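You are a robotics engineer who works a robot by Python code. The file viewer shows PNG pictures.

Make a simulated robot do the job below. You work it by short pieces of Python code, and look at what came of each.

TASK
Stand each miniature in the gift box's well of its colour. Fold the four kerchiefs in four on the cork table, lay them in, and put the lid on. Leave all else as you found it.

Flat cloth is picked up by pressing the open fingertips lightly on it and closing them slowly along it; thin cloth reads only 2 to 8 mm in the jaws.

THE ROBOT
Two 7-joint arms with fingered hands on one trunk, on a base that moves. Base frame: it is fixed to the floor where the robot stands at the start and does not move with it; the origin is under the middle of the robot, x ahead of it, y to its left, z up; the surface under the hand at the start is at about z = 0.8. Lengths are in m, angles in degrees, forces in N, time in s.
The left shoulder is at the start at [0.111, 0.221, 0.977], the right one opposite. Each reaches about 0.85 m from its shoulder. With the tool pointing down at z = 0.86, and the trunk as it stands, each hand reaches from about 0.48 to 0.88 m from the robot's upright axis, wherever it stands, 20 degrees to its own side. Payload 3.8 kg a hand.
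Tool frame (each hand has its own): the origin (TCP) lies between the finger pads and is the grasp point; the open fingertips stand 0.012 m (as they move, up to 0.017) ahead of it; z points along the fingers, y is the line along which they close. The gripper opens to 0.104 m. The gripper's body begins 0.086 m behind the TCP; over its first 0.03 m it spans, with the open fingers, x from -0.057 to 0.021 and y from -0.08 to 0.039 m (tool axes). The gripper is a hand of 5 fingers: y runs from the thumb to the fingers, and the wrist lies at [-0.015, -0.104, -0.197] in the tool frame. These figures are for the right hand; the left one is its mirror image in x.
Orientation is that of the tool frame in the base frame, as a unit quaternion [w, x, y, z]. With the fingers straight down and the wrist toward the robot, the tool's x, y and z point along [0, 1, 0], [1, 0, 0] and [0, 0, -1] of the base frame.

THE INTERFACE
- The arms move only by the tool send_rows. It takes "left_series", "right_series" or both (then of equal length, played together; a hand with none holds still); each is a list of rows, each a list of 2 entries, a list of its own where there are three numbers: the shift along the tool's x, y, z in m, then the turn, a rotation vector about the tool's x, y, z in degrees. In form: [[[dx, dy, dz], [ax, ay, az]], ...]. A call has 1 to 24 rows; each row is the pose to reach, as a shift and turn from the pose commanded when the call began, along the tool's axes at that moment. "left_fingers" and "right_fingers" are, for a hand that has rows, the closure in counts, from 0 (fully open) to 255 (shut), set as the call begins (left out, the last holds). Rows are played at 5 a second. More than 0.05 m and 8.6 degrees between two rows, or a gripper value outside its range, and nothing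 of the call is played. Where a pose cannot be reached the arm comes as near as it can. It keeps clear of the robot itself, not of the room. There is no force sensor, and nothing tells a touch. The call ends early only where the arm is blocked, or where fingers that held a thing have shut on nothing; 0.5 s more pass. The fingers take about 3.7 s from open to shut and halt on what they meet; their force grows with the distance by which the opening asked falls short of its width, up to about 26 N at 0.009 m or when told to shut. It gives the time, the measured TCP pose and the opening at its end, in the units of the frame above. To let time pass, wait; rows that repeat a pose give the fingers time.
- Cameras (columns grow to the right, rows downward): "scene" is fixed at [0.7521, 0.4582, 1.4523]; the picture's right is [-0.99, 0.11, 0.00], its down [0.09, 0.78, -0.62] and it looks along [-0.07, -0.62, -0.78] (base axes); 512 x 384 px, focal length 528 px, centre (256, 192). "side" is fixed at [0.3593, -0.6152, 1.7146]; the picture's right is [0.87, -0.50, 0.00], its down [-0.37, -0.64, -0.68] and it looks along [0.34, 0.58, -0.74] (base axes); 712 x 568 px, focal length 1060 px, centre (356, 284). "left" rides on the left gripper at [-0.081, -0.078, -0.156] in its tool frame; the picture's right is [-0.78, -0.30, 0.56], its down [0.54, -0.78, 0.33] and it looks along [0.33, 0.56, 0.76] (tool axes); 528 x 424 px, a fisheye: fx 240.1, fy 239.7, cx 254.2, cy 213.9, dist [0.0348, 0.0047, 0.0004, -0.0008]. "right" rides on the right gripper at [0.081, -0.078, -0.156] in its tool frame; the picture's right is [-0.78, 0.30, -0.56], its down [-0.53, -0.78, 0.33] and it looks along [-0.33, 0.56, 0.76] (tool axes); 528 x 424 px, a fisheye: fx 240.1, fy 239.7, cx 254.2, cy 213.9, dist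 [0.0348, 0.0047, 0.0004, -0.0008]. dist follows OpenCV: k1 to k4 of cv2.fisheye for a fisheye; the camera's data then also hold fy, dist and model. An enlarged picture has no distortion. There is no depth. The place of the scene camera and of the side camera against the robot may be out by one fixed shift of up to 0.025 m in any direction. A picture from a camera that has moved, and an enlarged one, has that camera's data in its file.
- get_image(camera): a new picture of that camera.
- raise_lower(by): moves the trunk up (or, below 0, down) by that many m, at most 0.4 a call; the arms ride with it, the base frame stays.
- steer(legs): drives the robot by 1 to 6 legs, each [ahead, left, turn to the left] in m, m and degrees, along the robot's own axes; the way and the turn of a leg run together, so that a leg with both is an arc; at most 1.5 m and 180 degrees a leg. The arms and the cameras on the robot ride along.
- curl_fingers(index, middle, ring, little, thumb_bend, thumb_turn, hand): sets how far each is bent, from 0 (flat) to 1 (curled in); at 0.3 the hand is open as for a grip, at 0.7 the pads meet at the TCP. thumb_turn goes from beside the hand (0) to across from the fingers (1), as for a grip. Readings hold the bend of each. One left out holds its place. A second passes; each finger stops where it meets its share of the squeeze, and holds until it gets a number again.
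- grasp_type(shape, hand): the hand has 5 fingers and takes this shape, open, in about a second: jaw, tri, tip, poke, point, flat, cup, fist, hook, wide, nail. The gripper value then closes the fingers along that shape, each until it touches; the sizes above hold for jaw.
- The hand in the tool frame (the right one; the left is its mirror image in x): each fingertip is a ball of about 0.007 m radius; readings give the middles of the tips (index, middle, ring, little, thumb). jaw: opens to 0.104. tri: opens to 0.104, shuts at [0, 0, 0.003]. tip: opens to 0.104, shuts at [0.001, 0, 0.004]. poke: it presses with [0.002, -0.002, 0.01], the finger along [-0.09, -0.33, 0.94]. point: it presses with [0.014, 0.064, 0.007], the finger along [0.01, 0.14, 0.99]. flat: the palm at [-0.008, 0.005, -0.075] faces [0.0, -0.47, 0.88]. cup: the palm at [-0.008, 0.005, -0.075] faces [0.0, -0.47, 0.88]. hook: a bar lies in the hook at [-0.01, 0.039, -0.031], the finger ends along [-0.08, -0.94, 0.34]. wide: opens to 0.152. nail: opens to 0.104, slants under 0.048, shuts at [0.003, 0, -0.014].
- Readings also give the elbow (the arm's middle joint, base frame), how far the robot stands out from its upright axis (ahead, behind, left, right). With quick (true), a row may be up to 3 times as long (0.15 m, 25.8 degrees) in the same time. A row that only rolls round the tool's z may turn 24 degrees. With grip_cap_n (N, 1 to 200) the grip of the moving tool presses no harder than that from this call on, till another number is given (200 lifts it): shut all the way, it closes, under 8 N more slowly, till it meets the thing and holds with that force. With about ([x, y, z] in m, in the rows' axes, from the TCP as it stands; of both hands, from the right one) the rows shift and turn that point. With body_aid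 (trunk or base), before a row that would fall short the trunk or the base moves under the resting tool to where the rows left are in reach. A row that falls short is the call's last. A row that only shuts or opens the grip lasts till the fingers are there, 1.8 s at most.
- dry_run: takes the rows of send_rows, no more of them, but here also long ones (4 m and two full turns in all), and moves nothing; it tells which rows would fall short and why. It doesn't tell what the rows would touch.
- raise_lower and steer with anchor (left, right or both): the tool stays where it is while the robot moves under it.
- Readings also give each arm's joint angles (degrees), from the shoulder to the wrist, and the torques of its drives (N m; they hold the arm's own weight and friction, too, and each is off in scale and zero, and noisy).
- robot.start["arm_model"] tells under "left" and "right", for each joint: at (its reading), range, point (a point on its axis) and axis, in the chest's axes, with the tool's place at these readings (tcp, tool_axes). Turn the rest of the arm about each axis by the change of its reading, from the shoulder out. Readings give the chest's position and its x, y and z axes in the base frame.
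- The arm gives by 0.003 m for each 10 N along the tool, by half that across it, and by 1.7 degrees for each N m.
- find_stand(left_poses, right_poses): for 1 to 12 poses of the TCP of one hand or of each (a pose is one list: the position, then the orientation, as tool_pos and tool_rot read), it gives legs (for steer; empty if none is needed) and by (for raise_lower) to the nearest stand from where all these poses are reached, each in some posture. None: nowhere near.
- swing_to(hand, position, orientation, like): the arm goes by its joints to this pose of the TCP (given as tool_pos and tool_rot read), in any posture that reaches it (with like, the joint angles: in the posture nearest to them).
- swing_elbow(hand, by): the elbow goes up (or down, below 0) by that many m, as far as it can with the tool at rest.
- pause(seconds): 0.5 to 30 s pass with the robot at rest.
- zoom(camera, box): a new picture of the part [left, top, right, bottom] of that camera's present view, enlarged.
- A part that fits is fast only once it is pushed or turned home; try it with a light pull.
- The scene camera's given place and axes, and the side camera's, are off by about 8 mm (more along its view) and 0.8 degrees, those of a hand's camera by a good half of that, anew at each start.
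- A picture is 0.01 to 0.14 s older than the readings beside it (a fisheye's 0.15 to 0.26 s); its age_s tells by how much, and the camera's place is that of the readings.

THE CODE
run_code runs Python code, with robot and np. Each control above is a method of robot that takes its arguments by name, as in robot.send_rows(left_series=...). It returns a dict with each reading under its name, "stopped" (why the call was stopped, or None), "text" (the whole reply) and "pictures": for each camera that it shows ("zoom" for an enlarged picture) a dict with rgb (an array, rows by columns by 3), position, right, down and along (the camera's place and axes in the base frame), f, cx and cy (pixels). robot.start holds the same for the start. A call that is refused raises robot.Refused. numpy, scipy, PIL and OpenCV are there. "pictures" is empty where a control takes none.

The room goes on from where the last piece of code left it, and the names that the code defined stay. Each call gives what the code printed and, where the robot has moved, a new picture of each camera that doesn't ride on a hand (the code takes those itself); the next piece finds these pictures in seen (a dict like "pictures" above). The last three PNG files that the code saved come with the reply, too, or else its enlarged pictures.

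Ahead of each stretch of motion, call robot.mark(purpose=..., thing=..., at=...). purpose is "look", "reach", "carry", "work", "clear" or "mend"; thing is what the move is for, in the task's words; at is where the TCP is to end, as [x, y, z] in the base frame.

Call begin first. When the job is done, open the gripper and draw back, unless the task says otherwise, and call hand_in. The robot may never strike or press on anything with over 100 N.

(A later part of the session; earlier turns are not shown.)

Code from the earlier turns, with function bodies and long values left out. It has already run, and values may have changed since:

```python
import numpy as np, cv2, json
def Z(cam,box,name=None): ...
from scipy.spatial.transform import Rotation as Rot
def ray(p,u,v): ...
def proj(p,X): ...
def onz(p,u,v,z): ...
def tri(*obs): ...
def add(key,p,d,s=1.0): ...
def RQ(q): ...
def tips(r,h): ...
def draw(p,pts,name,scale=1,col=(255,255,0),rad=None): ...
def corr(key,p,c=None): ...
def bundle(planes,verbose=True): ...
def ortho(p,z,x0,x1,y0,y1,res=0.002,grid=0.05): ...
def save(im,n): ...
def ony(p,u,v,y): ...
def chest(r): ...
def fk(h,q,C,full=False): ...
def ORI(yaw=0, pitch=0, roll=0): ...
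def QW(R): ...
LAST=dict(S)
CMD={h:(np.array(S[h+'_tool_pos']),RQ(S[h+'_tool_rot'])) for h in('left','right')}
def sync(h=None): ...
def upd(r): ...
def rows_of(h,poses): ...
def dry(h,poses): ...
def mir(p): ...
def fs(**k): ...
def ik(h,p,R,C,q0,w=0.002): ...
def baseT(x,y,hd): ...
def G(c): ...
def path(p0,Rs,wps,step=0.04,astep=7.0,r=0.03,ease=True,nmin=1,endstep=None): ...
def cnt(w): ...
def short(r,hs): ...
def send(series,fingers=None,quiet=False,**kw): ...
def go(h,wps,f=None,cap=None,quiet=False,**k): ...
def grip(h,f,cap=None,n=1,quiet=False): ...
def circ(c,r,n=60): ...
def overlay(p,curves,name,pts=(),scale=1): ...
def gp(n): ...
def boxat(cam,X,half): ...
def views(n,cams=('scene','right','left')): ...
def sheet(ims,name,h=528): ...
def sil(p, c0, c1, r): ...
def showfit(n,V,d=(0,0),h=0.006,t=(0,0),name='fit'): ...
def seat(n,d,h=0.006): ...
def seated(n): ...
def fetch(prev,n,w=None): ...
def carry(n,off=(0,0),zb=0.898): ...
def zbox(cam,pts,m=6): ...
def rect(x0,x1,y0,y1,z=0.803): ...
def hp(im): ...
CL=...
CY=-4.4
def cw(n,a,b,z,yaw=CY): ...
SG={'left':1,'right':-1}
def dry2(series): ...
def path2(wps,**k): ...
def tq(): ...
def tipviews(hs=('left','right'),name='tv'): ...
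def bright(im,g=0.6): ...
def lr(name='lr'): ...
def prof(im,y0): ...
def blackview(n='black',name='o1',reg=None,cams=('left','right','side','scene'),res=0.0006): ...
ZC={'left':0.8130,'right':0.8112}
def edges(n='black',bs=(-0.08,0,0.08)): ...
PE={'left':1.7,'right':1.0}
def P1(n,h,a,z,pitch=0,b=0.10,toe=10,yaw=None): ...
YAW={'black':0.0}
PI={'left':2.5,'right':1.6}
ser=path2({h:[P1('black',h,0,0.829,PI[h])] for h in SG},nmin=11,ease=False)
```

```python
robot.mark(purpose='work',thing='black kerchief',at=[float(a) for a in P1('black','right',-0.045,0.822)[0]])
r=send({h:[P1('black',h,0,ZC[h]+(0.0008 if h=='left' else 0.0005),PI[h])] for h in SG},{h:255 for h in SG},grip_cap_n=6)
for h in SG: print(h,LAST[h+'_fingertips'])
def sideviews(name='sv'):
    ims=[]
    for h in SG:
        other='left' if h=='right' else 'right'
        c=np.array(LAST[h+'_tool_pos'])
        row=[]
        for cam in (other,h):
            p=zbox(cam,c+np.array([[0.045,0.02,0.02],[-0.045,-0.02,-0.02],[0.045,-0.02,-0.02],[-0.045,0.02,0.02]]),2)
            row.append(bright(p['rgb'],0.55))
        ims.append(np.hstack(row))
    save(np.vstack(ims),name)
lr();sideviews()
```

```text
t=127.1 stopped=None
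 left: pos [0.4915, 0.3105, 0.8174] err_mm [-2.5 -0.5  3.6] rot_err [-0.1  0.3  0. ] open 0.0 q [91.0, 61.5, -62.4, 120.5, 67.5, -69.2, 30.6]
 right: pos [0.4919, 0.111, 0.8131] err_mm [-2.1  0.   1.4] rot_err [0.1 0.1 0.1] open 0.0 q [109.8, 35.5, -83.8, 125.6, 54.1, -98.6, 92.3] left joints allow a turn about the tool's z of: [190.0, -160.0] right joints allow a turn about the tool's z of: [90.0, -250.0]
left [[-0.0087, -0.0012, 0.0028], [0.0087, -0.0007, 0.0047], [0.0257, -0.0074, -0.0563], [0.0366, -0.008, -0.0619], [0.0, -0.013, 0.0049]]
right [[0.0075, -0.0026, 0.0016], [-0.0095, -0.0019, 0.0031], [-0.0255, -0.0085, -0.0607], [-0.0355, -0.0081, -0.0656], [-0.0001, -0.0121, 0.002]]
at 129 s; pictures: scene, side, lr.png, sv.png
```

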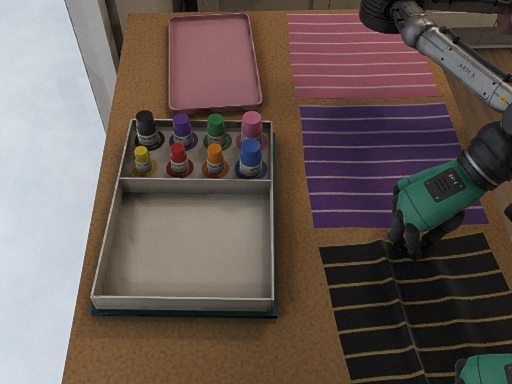

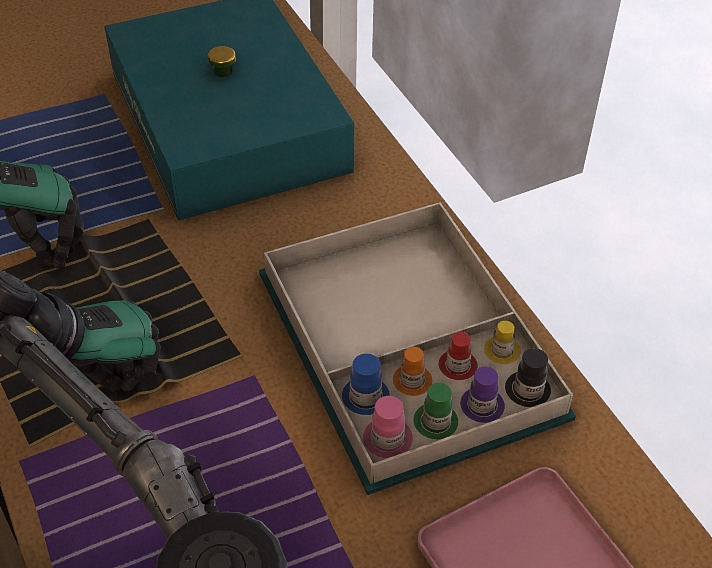

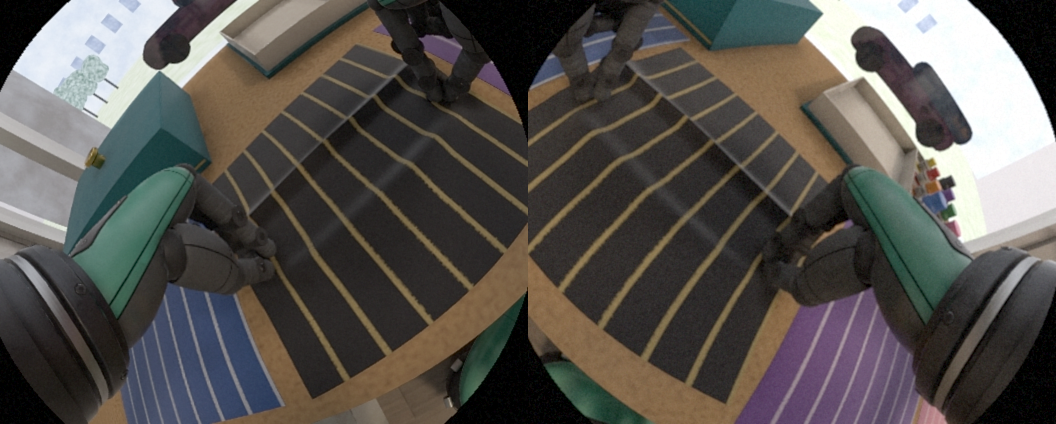

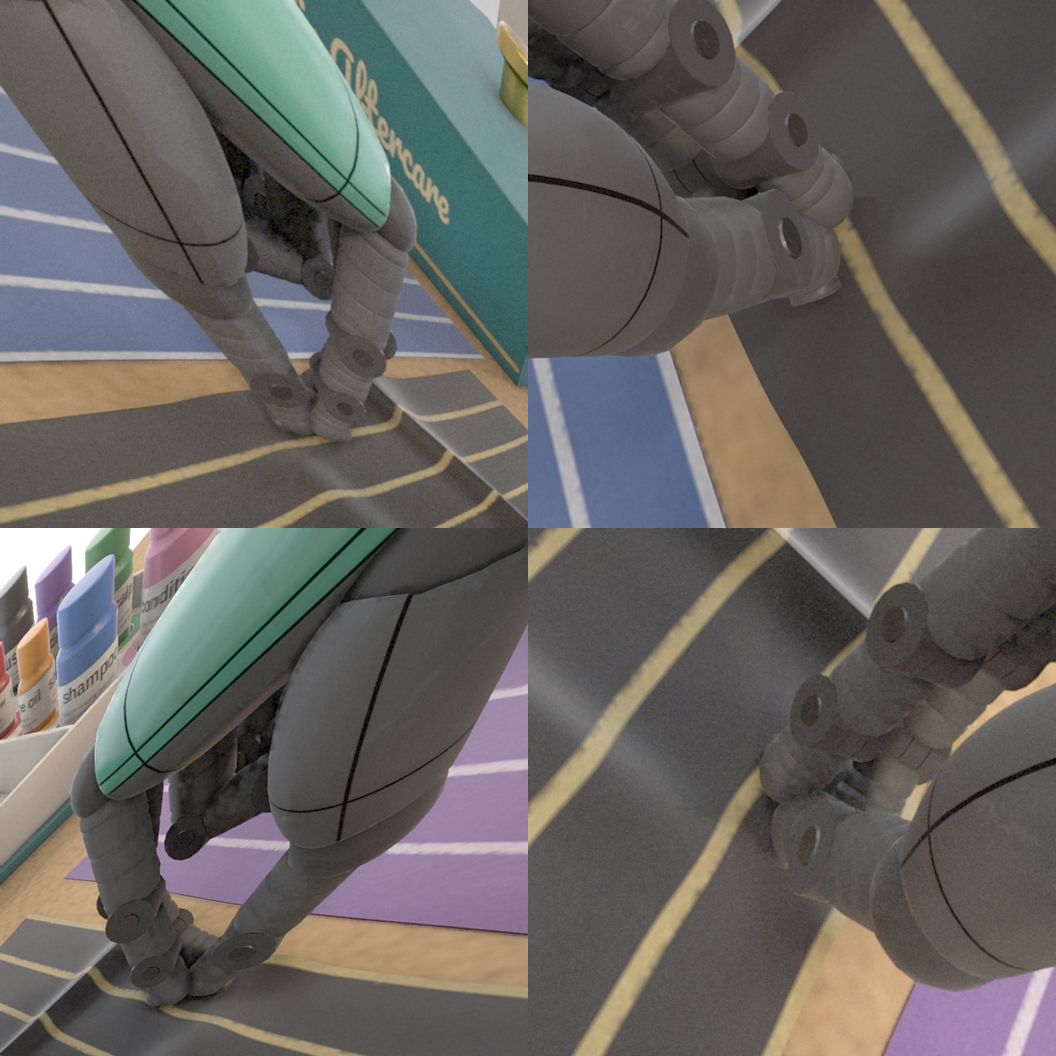

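```python
blackview(cams=('left','right','side','scene'))
for h in SG: print(h,tips(LAST,h)[[0,1,4]],LAST[h+'_bend'])
# stripe heights by stereo of the two hand cameras
def stripeprof(pA,pB,y0,xs,w=0.012):
    # returns for each x the z that makes the stripe's y agree in both views
    def cy(p,x,z):
        ys=np.arange(y0-w,y0+w,0.0003);uv=proj(p,np.c_[np.full_like(ys,x),ys,np.full_like(ys,z)]).astype(np.float32)
        px=cv2.remap(np.ascontiguousarray(p['rgb']),uv[None,:,0],uv[None,:,1],cv2.INTER_LINEAR)[0].astype(float)
        g=px.sum(1);g=np.clip(g-(np.median(g)+g.max())/2,0,None);return (g*ys).sum()/max(g.sum(),1e-6)
    out=[]
    for x in xs:
        zs=np.arange(0.80,0.83,0.001);d=[abs(cy(pA,x,z)-cy(pB,x,z)) for z in zs];out.append(zs[int(np.argmin(d))])
    return np.array(out)
A=zbox('left',rect(0.39,0.60,0.14,0.28));B=zbox('right',rect(0.39,0.60,0.14,0.28))
xs=np.arange(0.39,0.60,0.005)
print(np.round(xs,3))
for y0 in (0.15,0.212,0.273): print(np.round((stripeprof(A,B,y0,xs)-0.804)*1000).astype(int))
```

```text
left [[0.4889 0.3021 0.8145]
 [0.4925 0.3192 0.8127]
 [0.4789 0.3127 0.812 ]] [0.71, 0.72, 0.95, 0.96, 0.7, 1.0]
right [[0.4881 0.1179 0.8114]
 [0.4918 0.1013 0.81  ]
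 [0.4801 0.1088 0.8108]] [0.71, 0.73, 0.98, 0.99, 0.65, 1.0]
[0.39  0.395 0.4   0.405 0.41  0.415 0.42  0.425 0.43  0.435 0.44  0.445 0.45  0.455 0.46  0.465 0.47  0.475 0.48  0.485 0.49  0.495 0.5   0.505 0.51  0.515
 0.52  0.525 0.53  0.535 0.54  0.545 0.55  0.555 0.56  0.565 0.57  0.575 0.58  0.585 0.59  0.595]
[ 4  4  4  4  4  4  4  5  4  4  4  6  6  7  9 11  9  6  5  4  5  5  5  4  5  5  6 10 14 10  6  5  5  5  5  5  5  5  5  5  5  5]
[ 5  5  5  5  5  5  5  5  5  5  5  6  9 10 11 11  8  6  5  5  5  5  5  5  5  5  6 11 13  9  6  5  5  5  5  5  5  5  5  5  5  5]
[ 5  5  4  4  4  4  4  4  4  4  5  6  7  9 10 10  6  4  4  4  4  4  4  4  4  5  6 14 21  6  3  3  3  4  3  4  3  4  4  4  4  4]
at 134 s; pictures: o1.png
```

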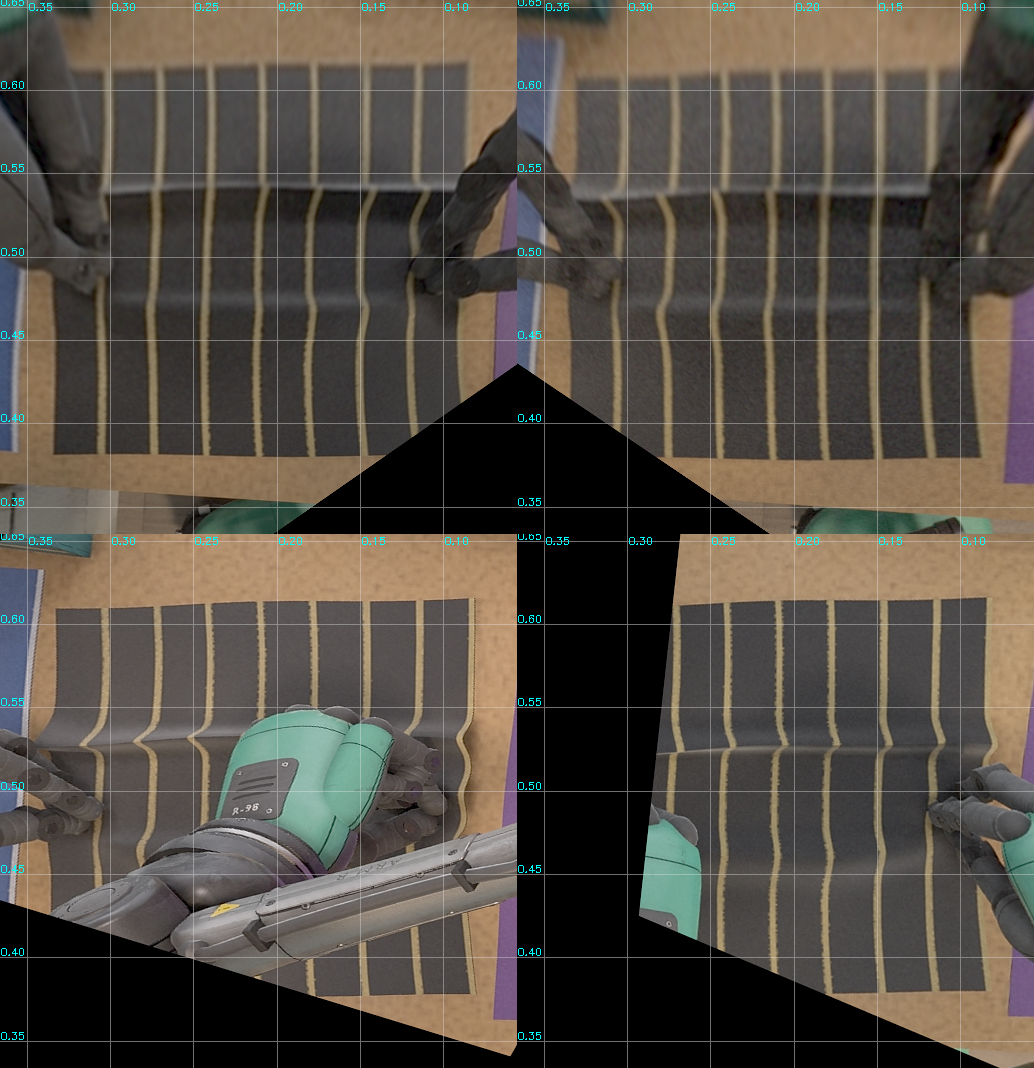

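```python
def RH(h,yaw,pitch,toe=10): return Rot.from_euler('z',yaw,degrees=True)*Rot.from_euler('y',-pitch,degrees=True)*ORI(-SG[h]*toe)
def bythumb(T,R,w): return (np.array(T,float)-R.apply([0,-(w/2+0.0072),0.003]),R)
ZTH={'left':0.8098,'right':0.8083}
TY={'left':0.3127,'right':0.1088}
robot.mark(purpose='mend',thing='black kerchief',at=[0.475,0.111,0.814])
ser={}
for h in SG:
    ser[h]=[bythumb([0.479-0.022*min(1,i/7),TY[h],ZTH[h]],RH(h,0,PI[h]+(8-PI[h])*min(1,i/2)),0.011+0.011*min(1,i/4)) for i in range(1,8)]
print(dry2(ser))
r=send(ser,{h:cnt(0.022) for h in SG},grip_cap_n=20)
for h in SG: print(h,tips(LAST,h)[[0,1,4]])
print(tq());blackview()
```

```text
every row is in reach
left fingertips at the last pose, as now bent (base frame): [[0.472, 0.302, 0.811], [0.475, 0.318, 0.811], [0.465, 0.335, 0.88], [0.465, 0.347, 0.885], [0.466, 0.311, 0.808]]
right fingertips at the last pose, as now bent (base frame): [[0.471, 0.119, 0.811], [0.473, 0.102, 0.811], [0.464, 0.086, 0.878], [0.465, 0.074, 0.883], [0.463, 0.11, 0.81]]
t=136.0 stopped=None
 left: pos [0.4753, 0.3098, 0.8179] err_mm [1.  0.3 2.6] rot_err [ 0.  -0.1  0.2] open 0.0226 q [87.7, 68.3, -61.3, 128.7, 62.5, -62.9, 34.5]
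 right: pos [0.4757, 0.1113, 0.8157] err_mm [ 1.4 -0.7  1.9] rot_err [ 0.2 -0.1  0. ] open 0.0254 q [110.4, 33.2, -86.0, 130.9, 47.8, -103.6, 97.6] left joints allow a turn about the tool's z of: [200.0, -130.0] right joints allow a turn about the tool's z of: [100.0, -260.0]
left [[0.4924 0.2983 0.8164]
 [0.4951 0.3146 0.8168]
 [0.4576 0.3131 0.8131]]
right [[0.4924 0.1235 0.8139]
 [0.4956 0.1055 0.8146]
 [0.4589 0.1087 0.8116]]
{'left': [7.2, 3.71, 3.88, 0.77, 0.33, -0.44, -0.18], 'right': [8.77, -1.5, 5.63, 1.44, 0.62, 0.14, -0.03]}
at 136 s; pictures: scene, side, o1.png
```

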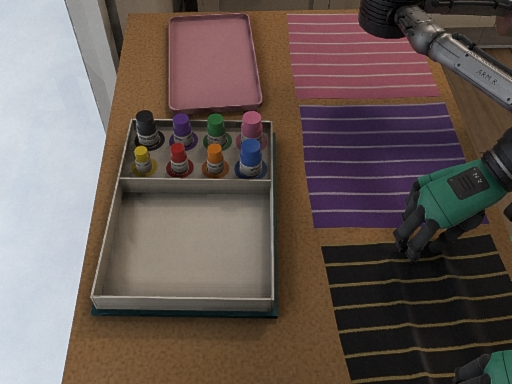

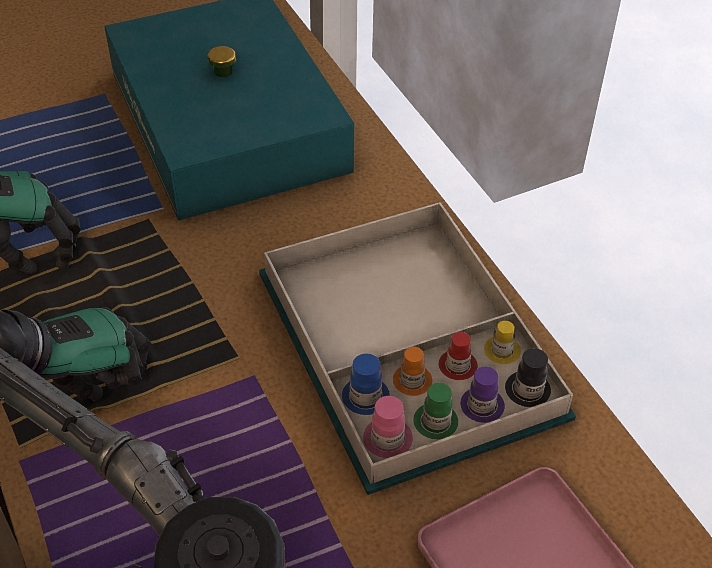

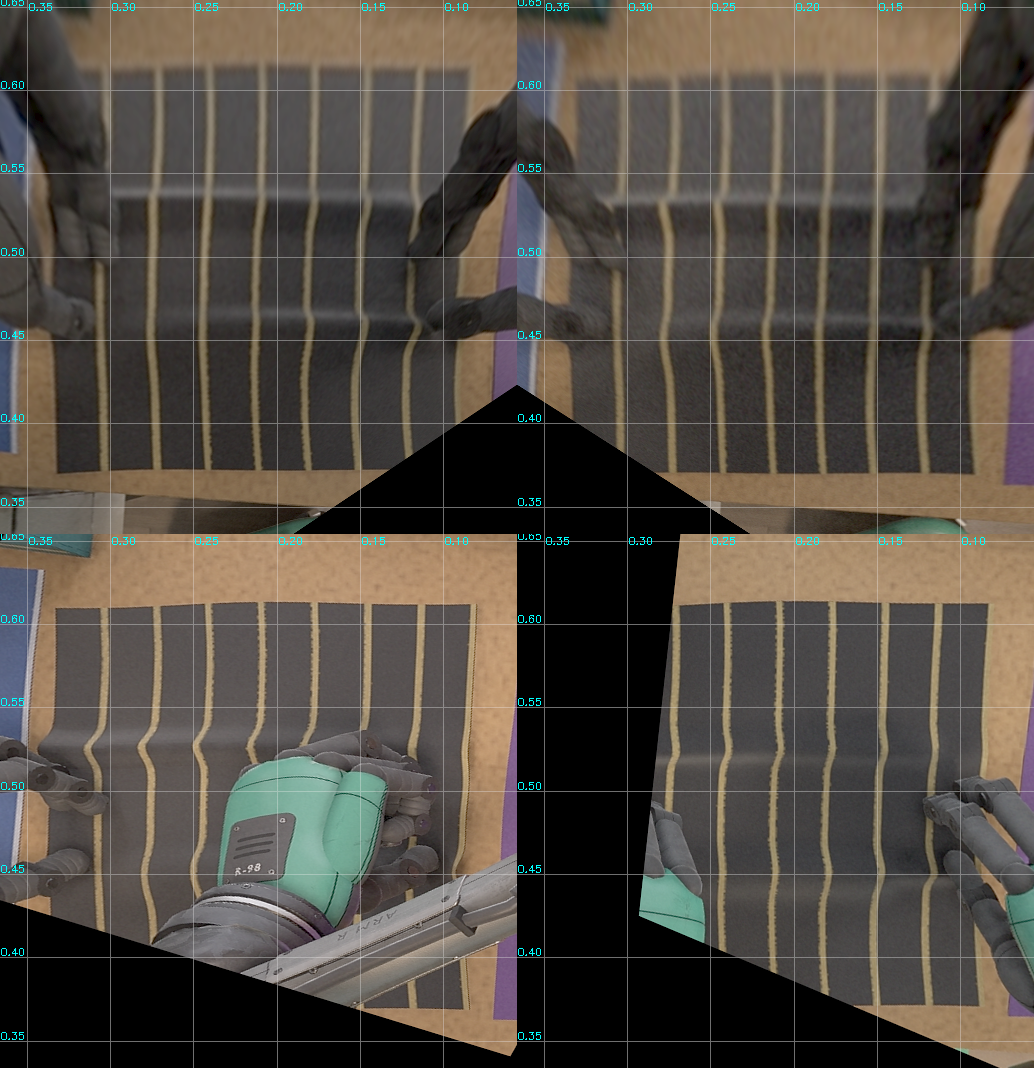

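```python
ims=[]
for h in SG:
    other='left' if h=='right' else 'right'
    T=tips(LAST,h);row=[]
    for cam in (other,'scene' if h=='right' else 'side'):
        c=(T[0]+T[4])/2
        p=zbox(cam,c+np.array([[0.03,0.005,0.012],[-0.03,-0.005,-0.012]]),0)
        im=bright(overlay(p,[],None,pts=T[[0,1,4]]),0.5);row.append(cv2.resize(im,(int(im.shape[1]*528/im.shape[0]),528)))
    ims.append(np.hstack(row))
Wm=max(r.shape[1] for r in ims)
save(np.vstack([np.pad(r,((0,0),(0,Wm-r.shape[1]),(0,0))) for r in ims]),'sv')
```

```text
at 136 s; pictures: sv.png
```

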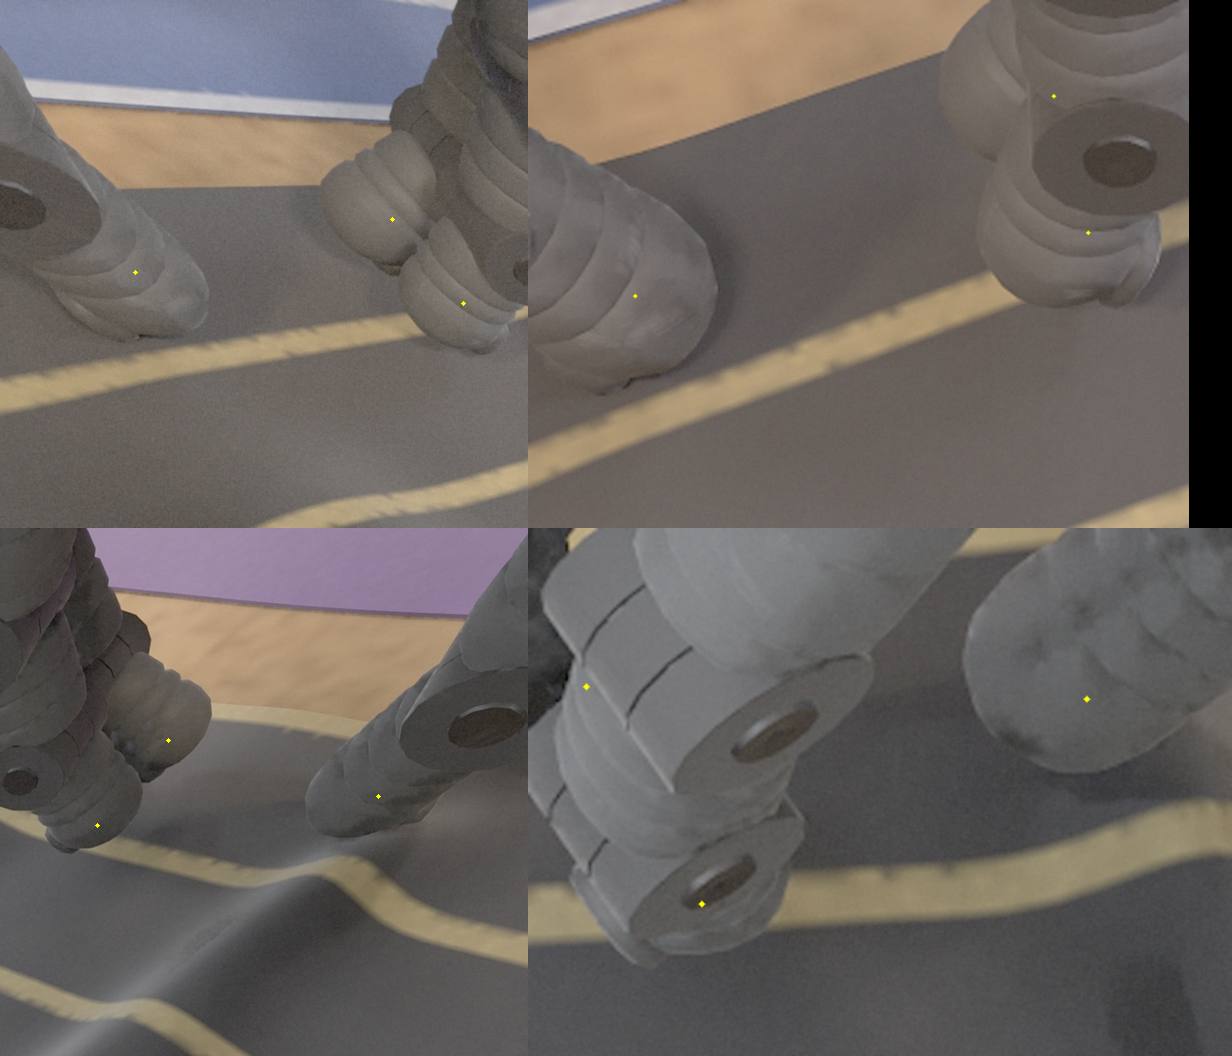

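```python
def curl(h,**k):
    r=upd(robot.curl_fingers(hand=h,**k)); 
    print(h,'t',r['t'],r['stopped'],'open',r[h+'_opening'],'bend',r[h+'_bend'],np.array(r[h+'_fingertips'])[[0,1,4]].tolist(),'err',np.round((np.array(r[h+'_tool_pos'])-CMD[h][0])*1000,1))
    return r
def byp(T,R,t): return (np.array(T,float)-R.apply(t),R)
TQ=np.array([0,-0.052,0.0018])
TY={'left':0.316,'right':0.106}
ser=path2({h:[(CMD[h][0]+[0,0,0.014],CMD[h][1]),byp([0.470,TY[h],0.826],RH(h,0,4),TQ)] for h in SG},step=0.025,r=0.008)
send(ser)
for h in SG: curl(h,index=0.72,middle=0.72,thumb_bend=0.35)
```

```text
t=137.4 stopped=None
 left: pos [0.52, 0.3069, 0.8307] err_mm [-1.  -0.1 -0.7] rot_err [-0.2  0.1  0.3] open 0.0215 q [93.3, 57.0, -63.0, 115.8, 66.4, -69.4, 30.0]
 right: pos [0.5205, 0.1148, 0.8311] err_mm [-0.5 -0.2 -0.3] rot_err [-0.1 -0.2  0.2] open 0.0234 q [111.3, 35.3, -83.0, 122.0, 52.9, -97.7, 88.6] left joints allow a turn about the tool's z of: [180.0, -150.0] right joints allow a turn about the tool's z of: [120.0, -240.0]
left t 138.3 None open 0.0406 bend [0.72, 0.72, 0.95, 0.96, 0.35, 1.0] [[-0.006, 0.0033, 0.0006], [0.0109, 0.0028, 0.0002], [0.0042, -0.0521, 0.0027]] err [-0.6 -0.1 -0.9]
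right t 139.3 None open 0.0413 bend [0.72, 0.72, 0.95, 0.96, 0.35, 1.0] [[0.0053, 0.0028, 0.0015], [-0.0106, 0.0029, 0.0008], [-0.006, -0.0519, 0.0027]] err [-0.2 -0.2 -0.5]
at 139 s; pictures: scene, side
```

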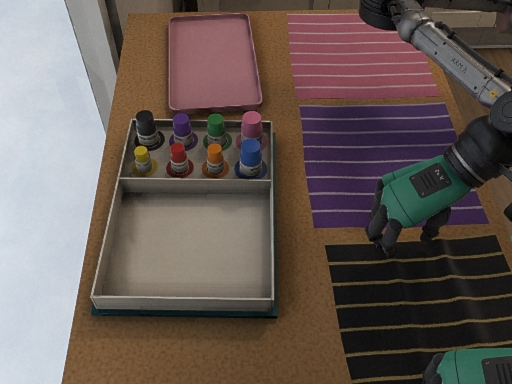

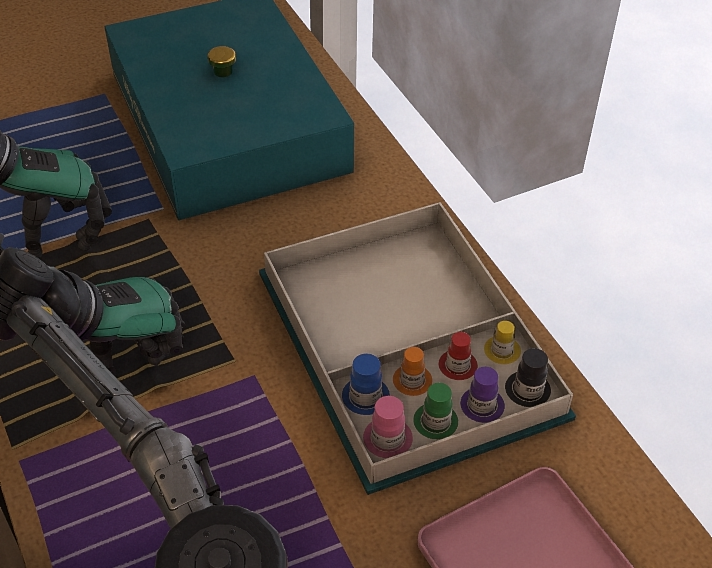

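```python
A=zbox('left',rect(0.39,0.60,0.14,0.28));B=zbox('right',rect(0.39,0.60,0.14,0.28))
xs=np.arange(0.39,0.60,0.005)
print(np.round(xs*1000).astype(int))
for y0 in (0.15,0.212,0.273): print(np.round((stripeprof(A,B,y0,xs)-0.804)*1000).astype(int))
blackview()
```

```text
[390 395 400 405 410 415 420 425 430 435 440 445 450 455 460 465 470 475 480 485 490 495 500 505 510 515 520 525 530 535 540 545 550 555 560 565 570 575 580
 585 590 595]
[ 2  5  6  5  5  5  5  5  5  6  8 11 11 11  8  6  5  5  6  5  5  6  6  6  6  8  9  9  7  5  5  5  5  5  5  5  5  5  5  5  5  6]
[ 7  6  6  6  6  6  6  6  7  8 11 12 12 11  8  7  6  6  6  6  5  5  5  5  6  7  8  8  7  6  6  5  5  5  5  5  5  5  5  5  6  6]
[-4  1  6  5  6  6  5  6  6  7  9 10 10  8  7  5  5  5  5  4  5  5  5  5  6  8  9  7  6  5  4  4  4  4  4  4  4  4  4  5  4  5]
at 139 s; pictures: o1.png
```

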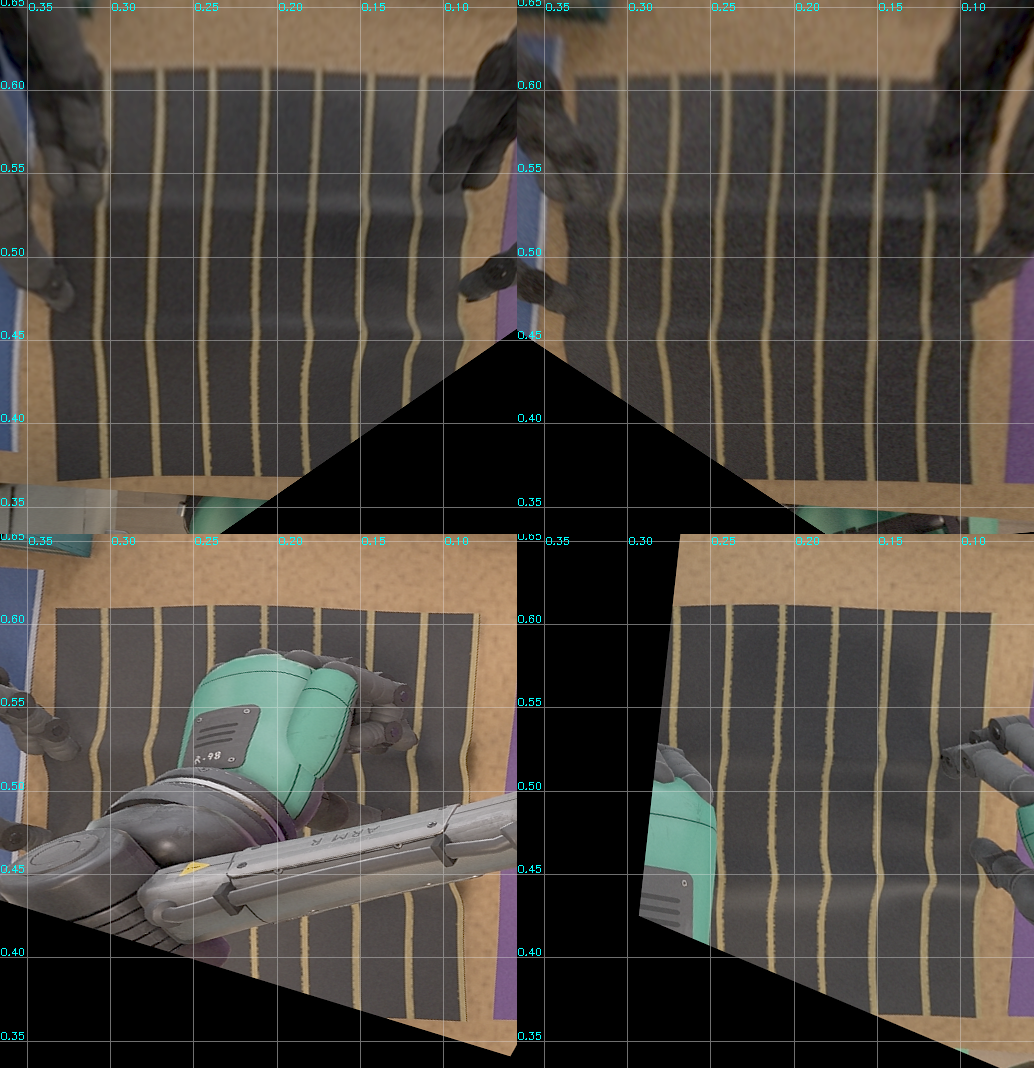

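```python
ZP={'left':0.8114,'right':0.8097}
TY={'left':0.320,'right':0.103}
def tth(h): return np.array(LAST[h+'_fingertips'][4])
ser={h:[byp([0.465,TY[h],z],RH(h,0,p),tth(h)) for z,p in ((0.821,2.5),(ZP[h]+0.004,1),(ZP[h]+0.0005,1),(ZP[h]-0.0013,1))] for h in SG}
print(dry2(ser))
send(ser)
for h in SG: print(h,tips(LAST,h)[[0,1,4]])
robot.mark(purpose='work',thing='black kerchief',at=[float(a) for a in CMD['right'][0]])
curl('right',thumb_bend=0.50);curl('left',thumb_bend=0.50)
lr();sideviews()
```

```text
every row is in reach
left fingertips at the last pose, as now bent (base frame): [[0.517, 0.299, 0.812], [0.521, 0.316, 0.813], [0.512, 0.331, 0.868], [0.513, 0.343, 0.875], [0.465, 0.32, 0.809]]
right fingertips at the last pose, as now bent (base frame): [[0.517, 0.124, 0.81], [0.52, 0.108, 0.811], [0.511, 0.092, 0.866], [0.511, 0.081, 0.873], [0.465, 0.103, 0.808]]
t=140.5 stopped=None
 left: pos [0.5163, 0.3057, 0.8137] err_mm [-0.2  0.3 -0.1] rot_err [0.1 0.2 0.2] open 0.0417 q [92.5, 56.0, -64.0, 114.8, 66.6, -70.8, 29.8]
 right: pos [0.5151, 0.1178, 0.8127] err_mm [ 0.1 -0.1  0.7] rot_err [0.1 0.  0.1] open 0.0413 q [109.0, 34.9, -83.2, 121.1, 53.6, -96.4, 88.9] left joints allow a turn about the tool's z of: [180.0, -160.0] right joints allow a turn about the tool's z of: [120.0, -240.0]
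left [[0.5172 0.2989 0.8122]
 [0.5209 0.316  0.8136]
 [0.4647 0.3201 0.8102]]
right [[0.5169 0.1235 0.8112]
 [0.5198 0.1079 0.812 ]
 [0.4643 0.1032 0.8085]]
right t 141.5 None open 0.0293 bend [0.72, 0.72, 0.95, 0.96, 0.52, 1.0] [[0.0053, 0.0028, 0.0015], [-0.0106, 0.0029, 0.0008], [-0.0048, -0.0397, 0.0031]] err [-2.1 -0.3  1.1]
left t 142.9 None open 0.023 bend [0.72, 0.72, 0.95, 0.96, 0.54, 1.0] [[-0.0066, 0.002, 0.0015], [0.0109, 0.0028, 0.0002], [0.0021, -0.0344, 0.0045]] err [-2.4  0.6  2.2]
at 143 s; pictures: scene, side, lr.png, sv.png
```

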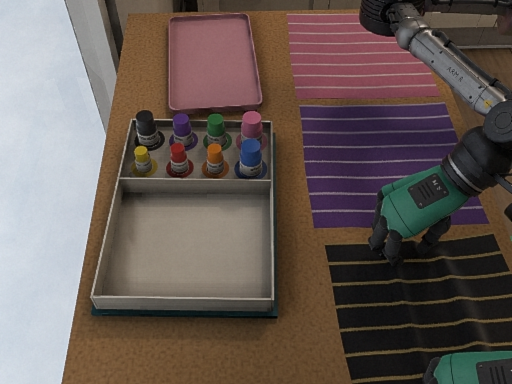

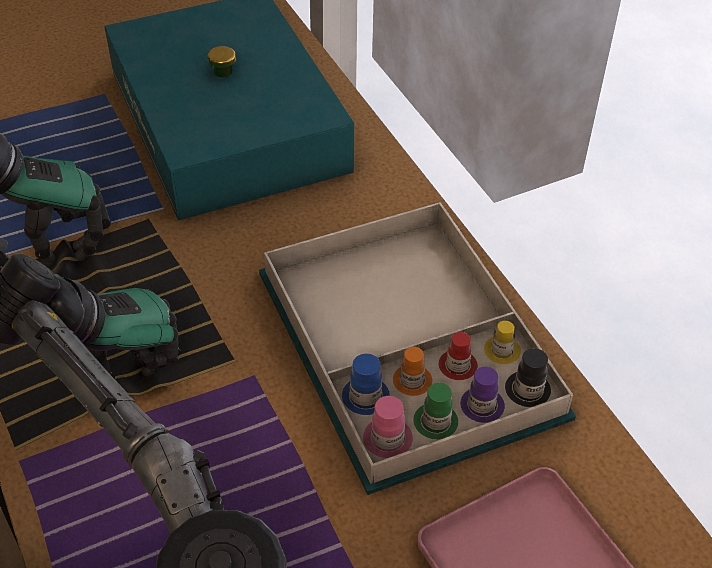

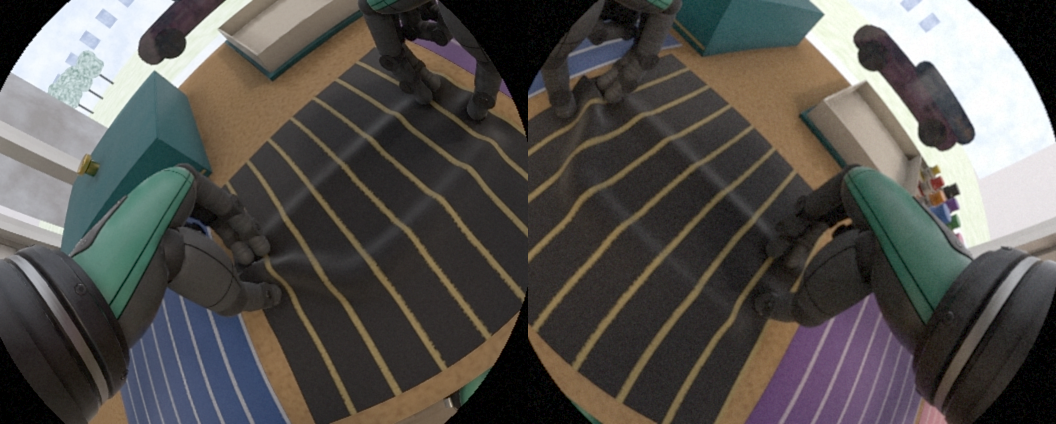

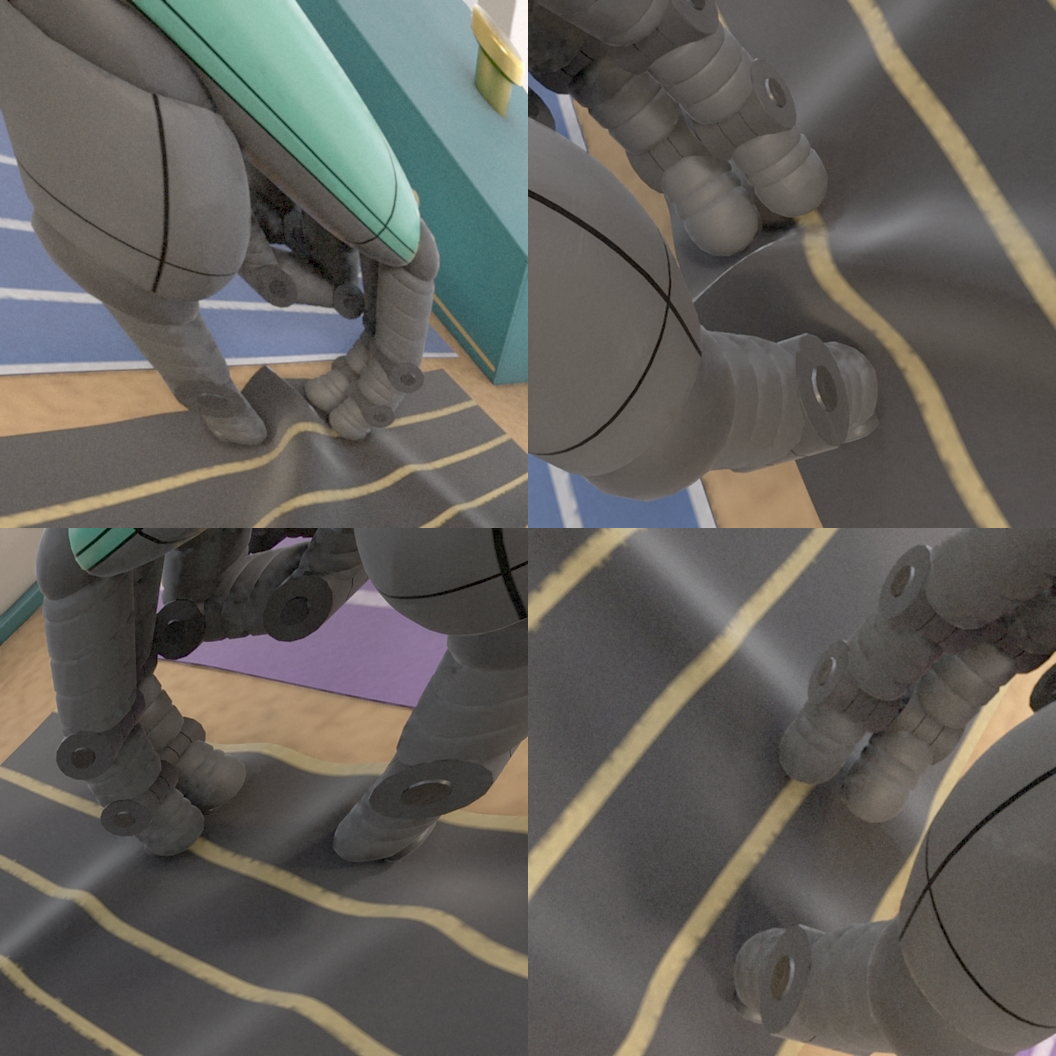

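```python
curl('right',thumb_bend=0.62)
sideviews()
```

```text
right t 144.4 None open 0.014 bend [0.72, 0.72, 0.95, 0.96, 0.59, 1.0] [[0.0053, 0.0028, 0.0015], [-0.0106, 0.0029, 0.0008], [-0.0023, -0.0252, 0.0043]] err [-2.7  0.3  2.5]
at 144 s; pictures: scene, side, sv.png
```

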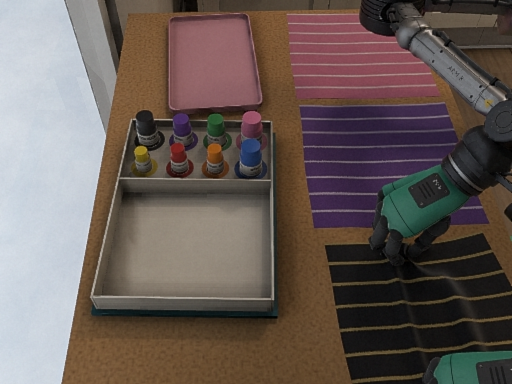

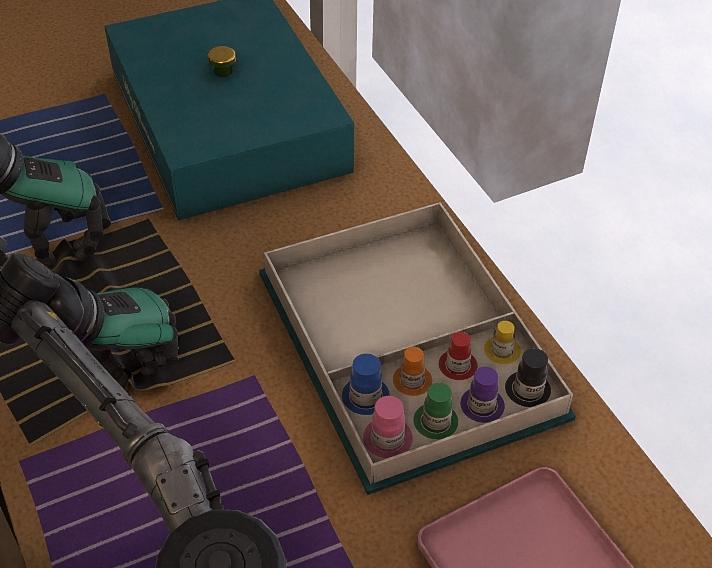

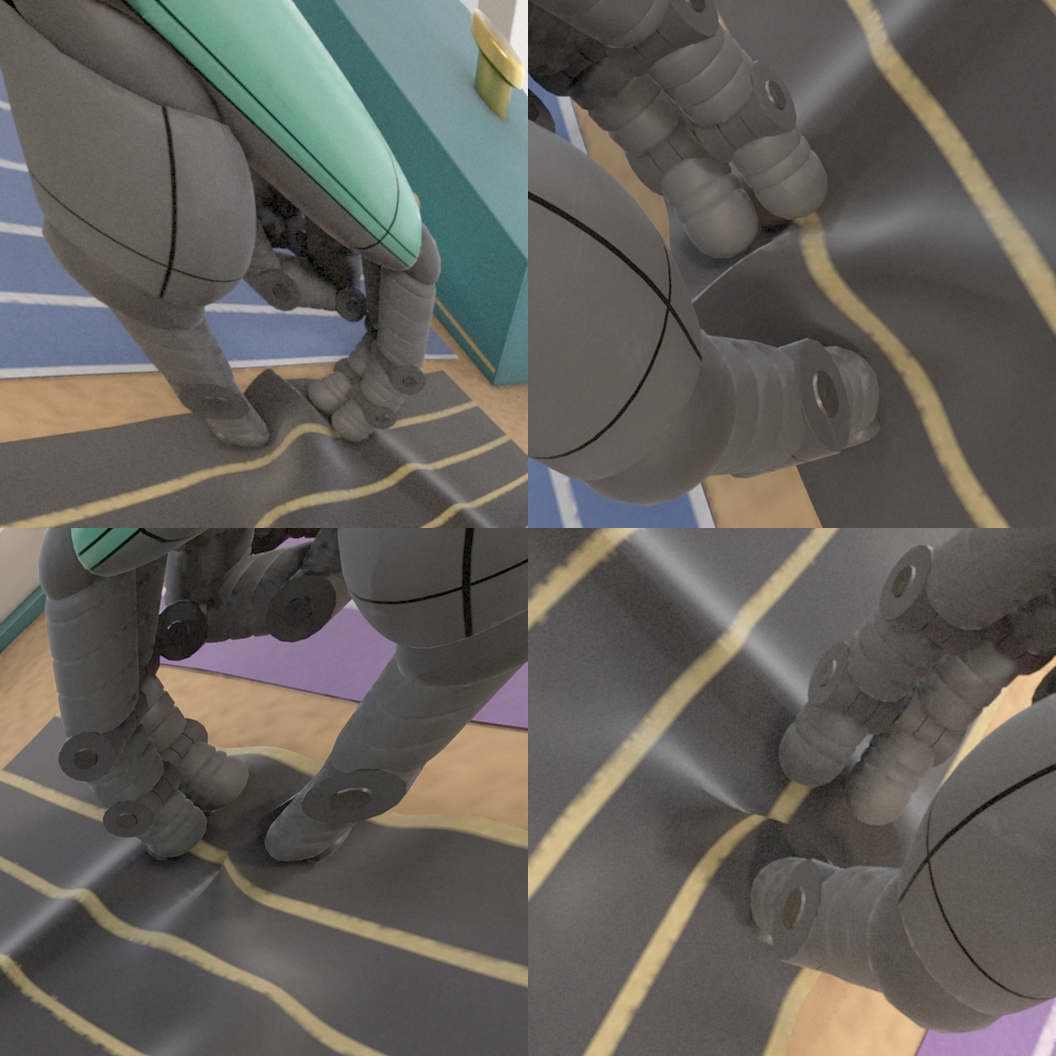

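```python
curl('right',thumb_bend=0.78);curl('left',thumb_bend=0.78)
sideviews()
```

```text
right t 145.7 None open 0.0 bend [0.7, 0.72, 0.95, 0.96, 0.72, 1.0] [[0.0061, 0.0071, 0.0035], [-0.0106, 0.0029, 0.0008], [0.001, -0.002, 0.0001]] err [-1.3  0.2  0.4]
left t 147.1 None open 0.0 bend [0.7, 0.71, 0.95, 0.96, 0.69, 1.0] [[-0.006, 0.0087, 0.0039], [0.0105, 0.0056, 0.002], [0.0006, -0.0046, 0.0008]] err [-1.5  0.2  1.5]
at 149 s; pictures: scene, side, sv.png
```

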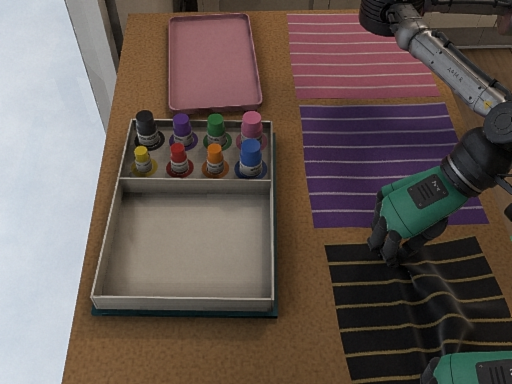

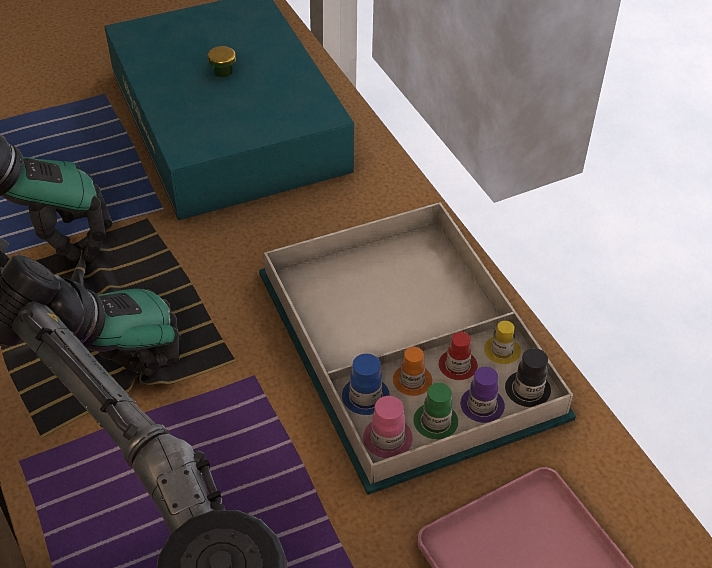

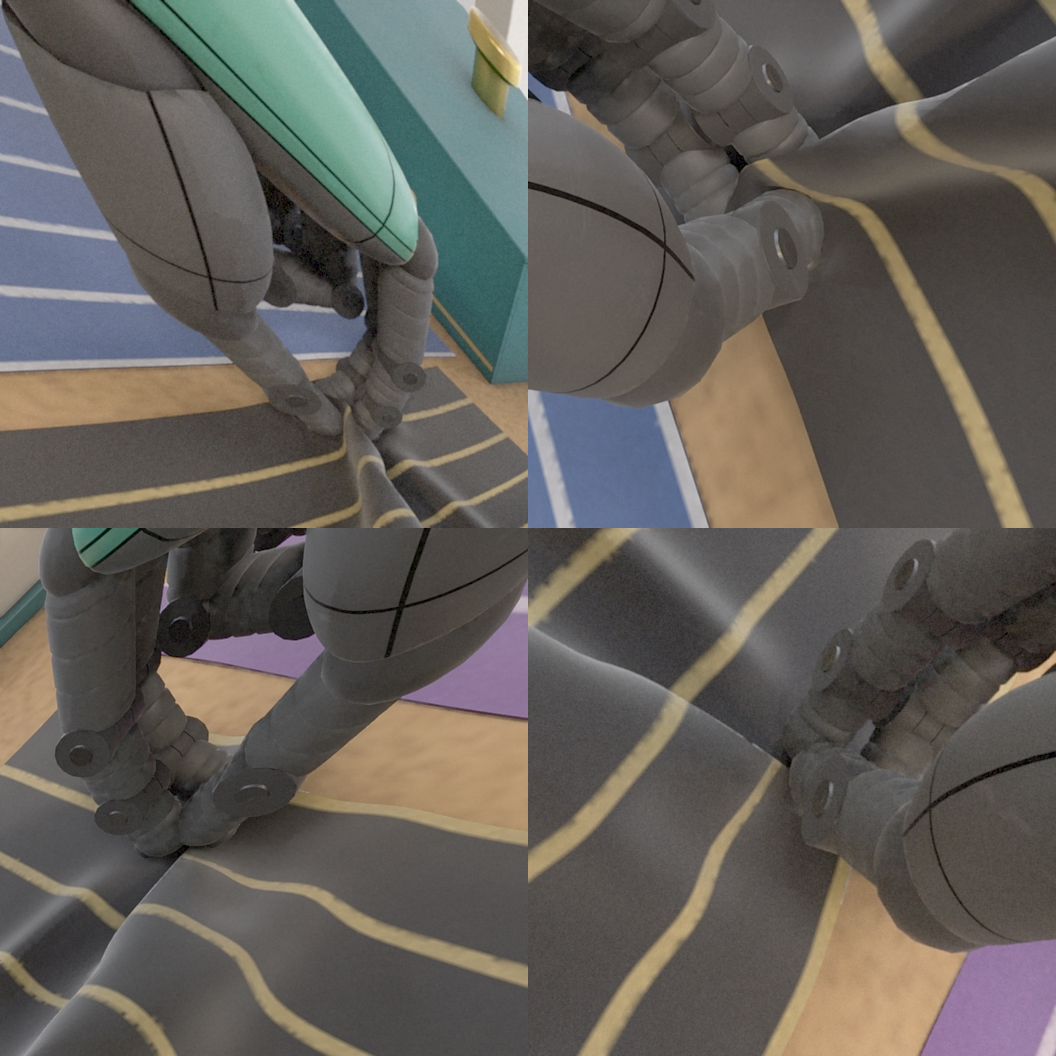

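```python
send({h:[(CMD[h][0]+[0,0,d],CMD[h][1]) for d in (0.006,0.013,0.02)] for h in SG})
for h in SG: print(LAST[h+'_fingertips'])
sideviews();lr()
```

```text
t=152.8 stopped=None
 left: pos [0.5163, 0.3061, 0.833] err_mm [-0.2  0.7 -0.8] rot_err [0.2 0.1 0.2] open 0.0 q [94.3, 55.6, -62.5, 114.4, 68.5, -73.1, 29.3]
 right: pos [0.5147, 0.1179, 0.8316] err_mm [-0.3 -0.  -0.4] rot_err [ 0.1 -0.1  0.2] open 0.0 q [111.5, 34.7, -82.1, 120.8, 56.3, -97.5, 88.3] left joints allow a turn about the tool's z of: [180.0, -170.0] right joints allow a turn about the tool's z of: [100.0, -240.0]
[[-0.006, 0.0087, 0.0039], [0.0105, 0.0056, 0.002], [0.0247, -0.0066, -0.0552], [0.0366, -0.008, -0.0619], [0.0006, -0.0046, 0.0008]]
[[0.0061, 0.0087, 0.0034], [-0.0106, 0.0029, 0.0008], [-0.0249, -0.0075, -0.055], [-0.0362, -0.0086, -0.0612], [0.0011, -0.0006, 0.0001]]
at 155 s; pictures: scene, side, sv.png, lr.png
```

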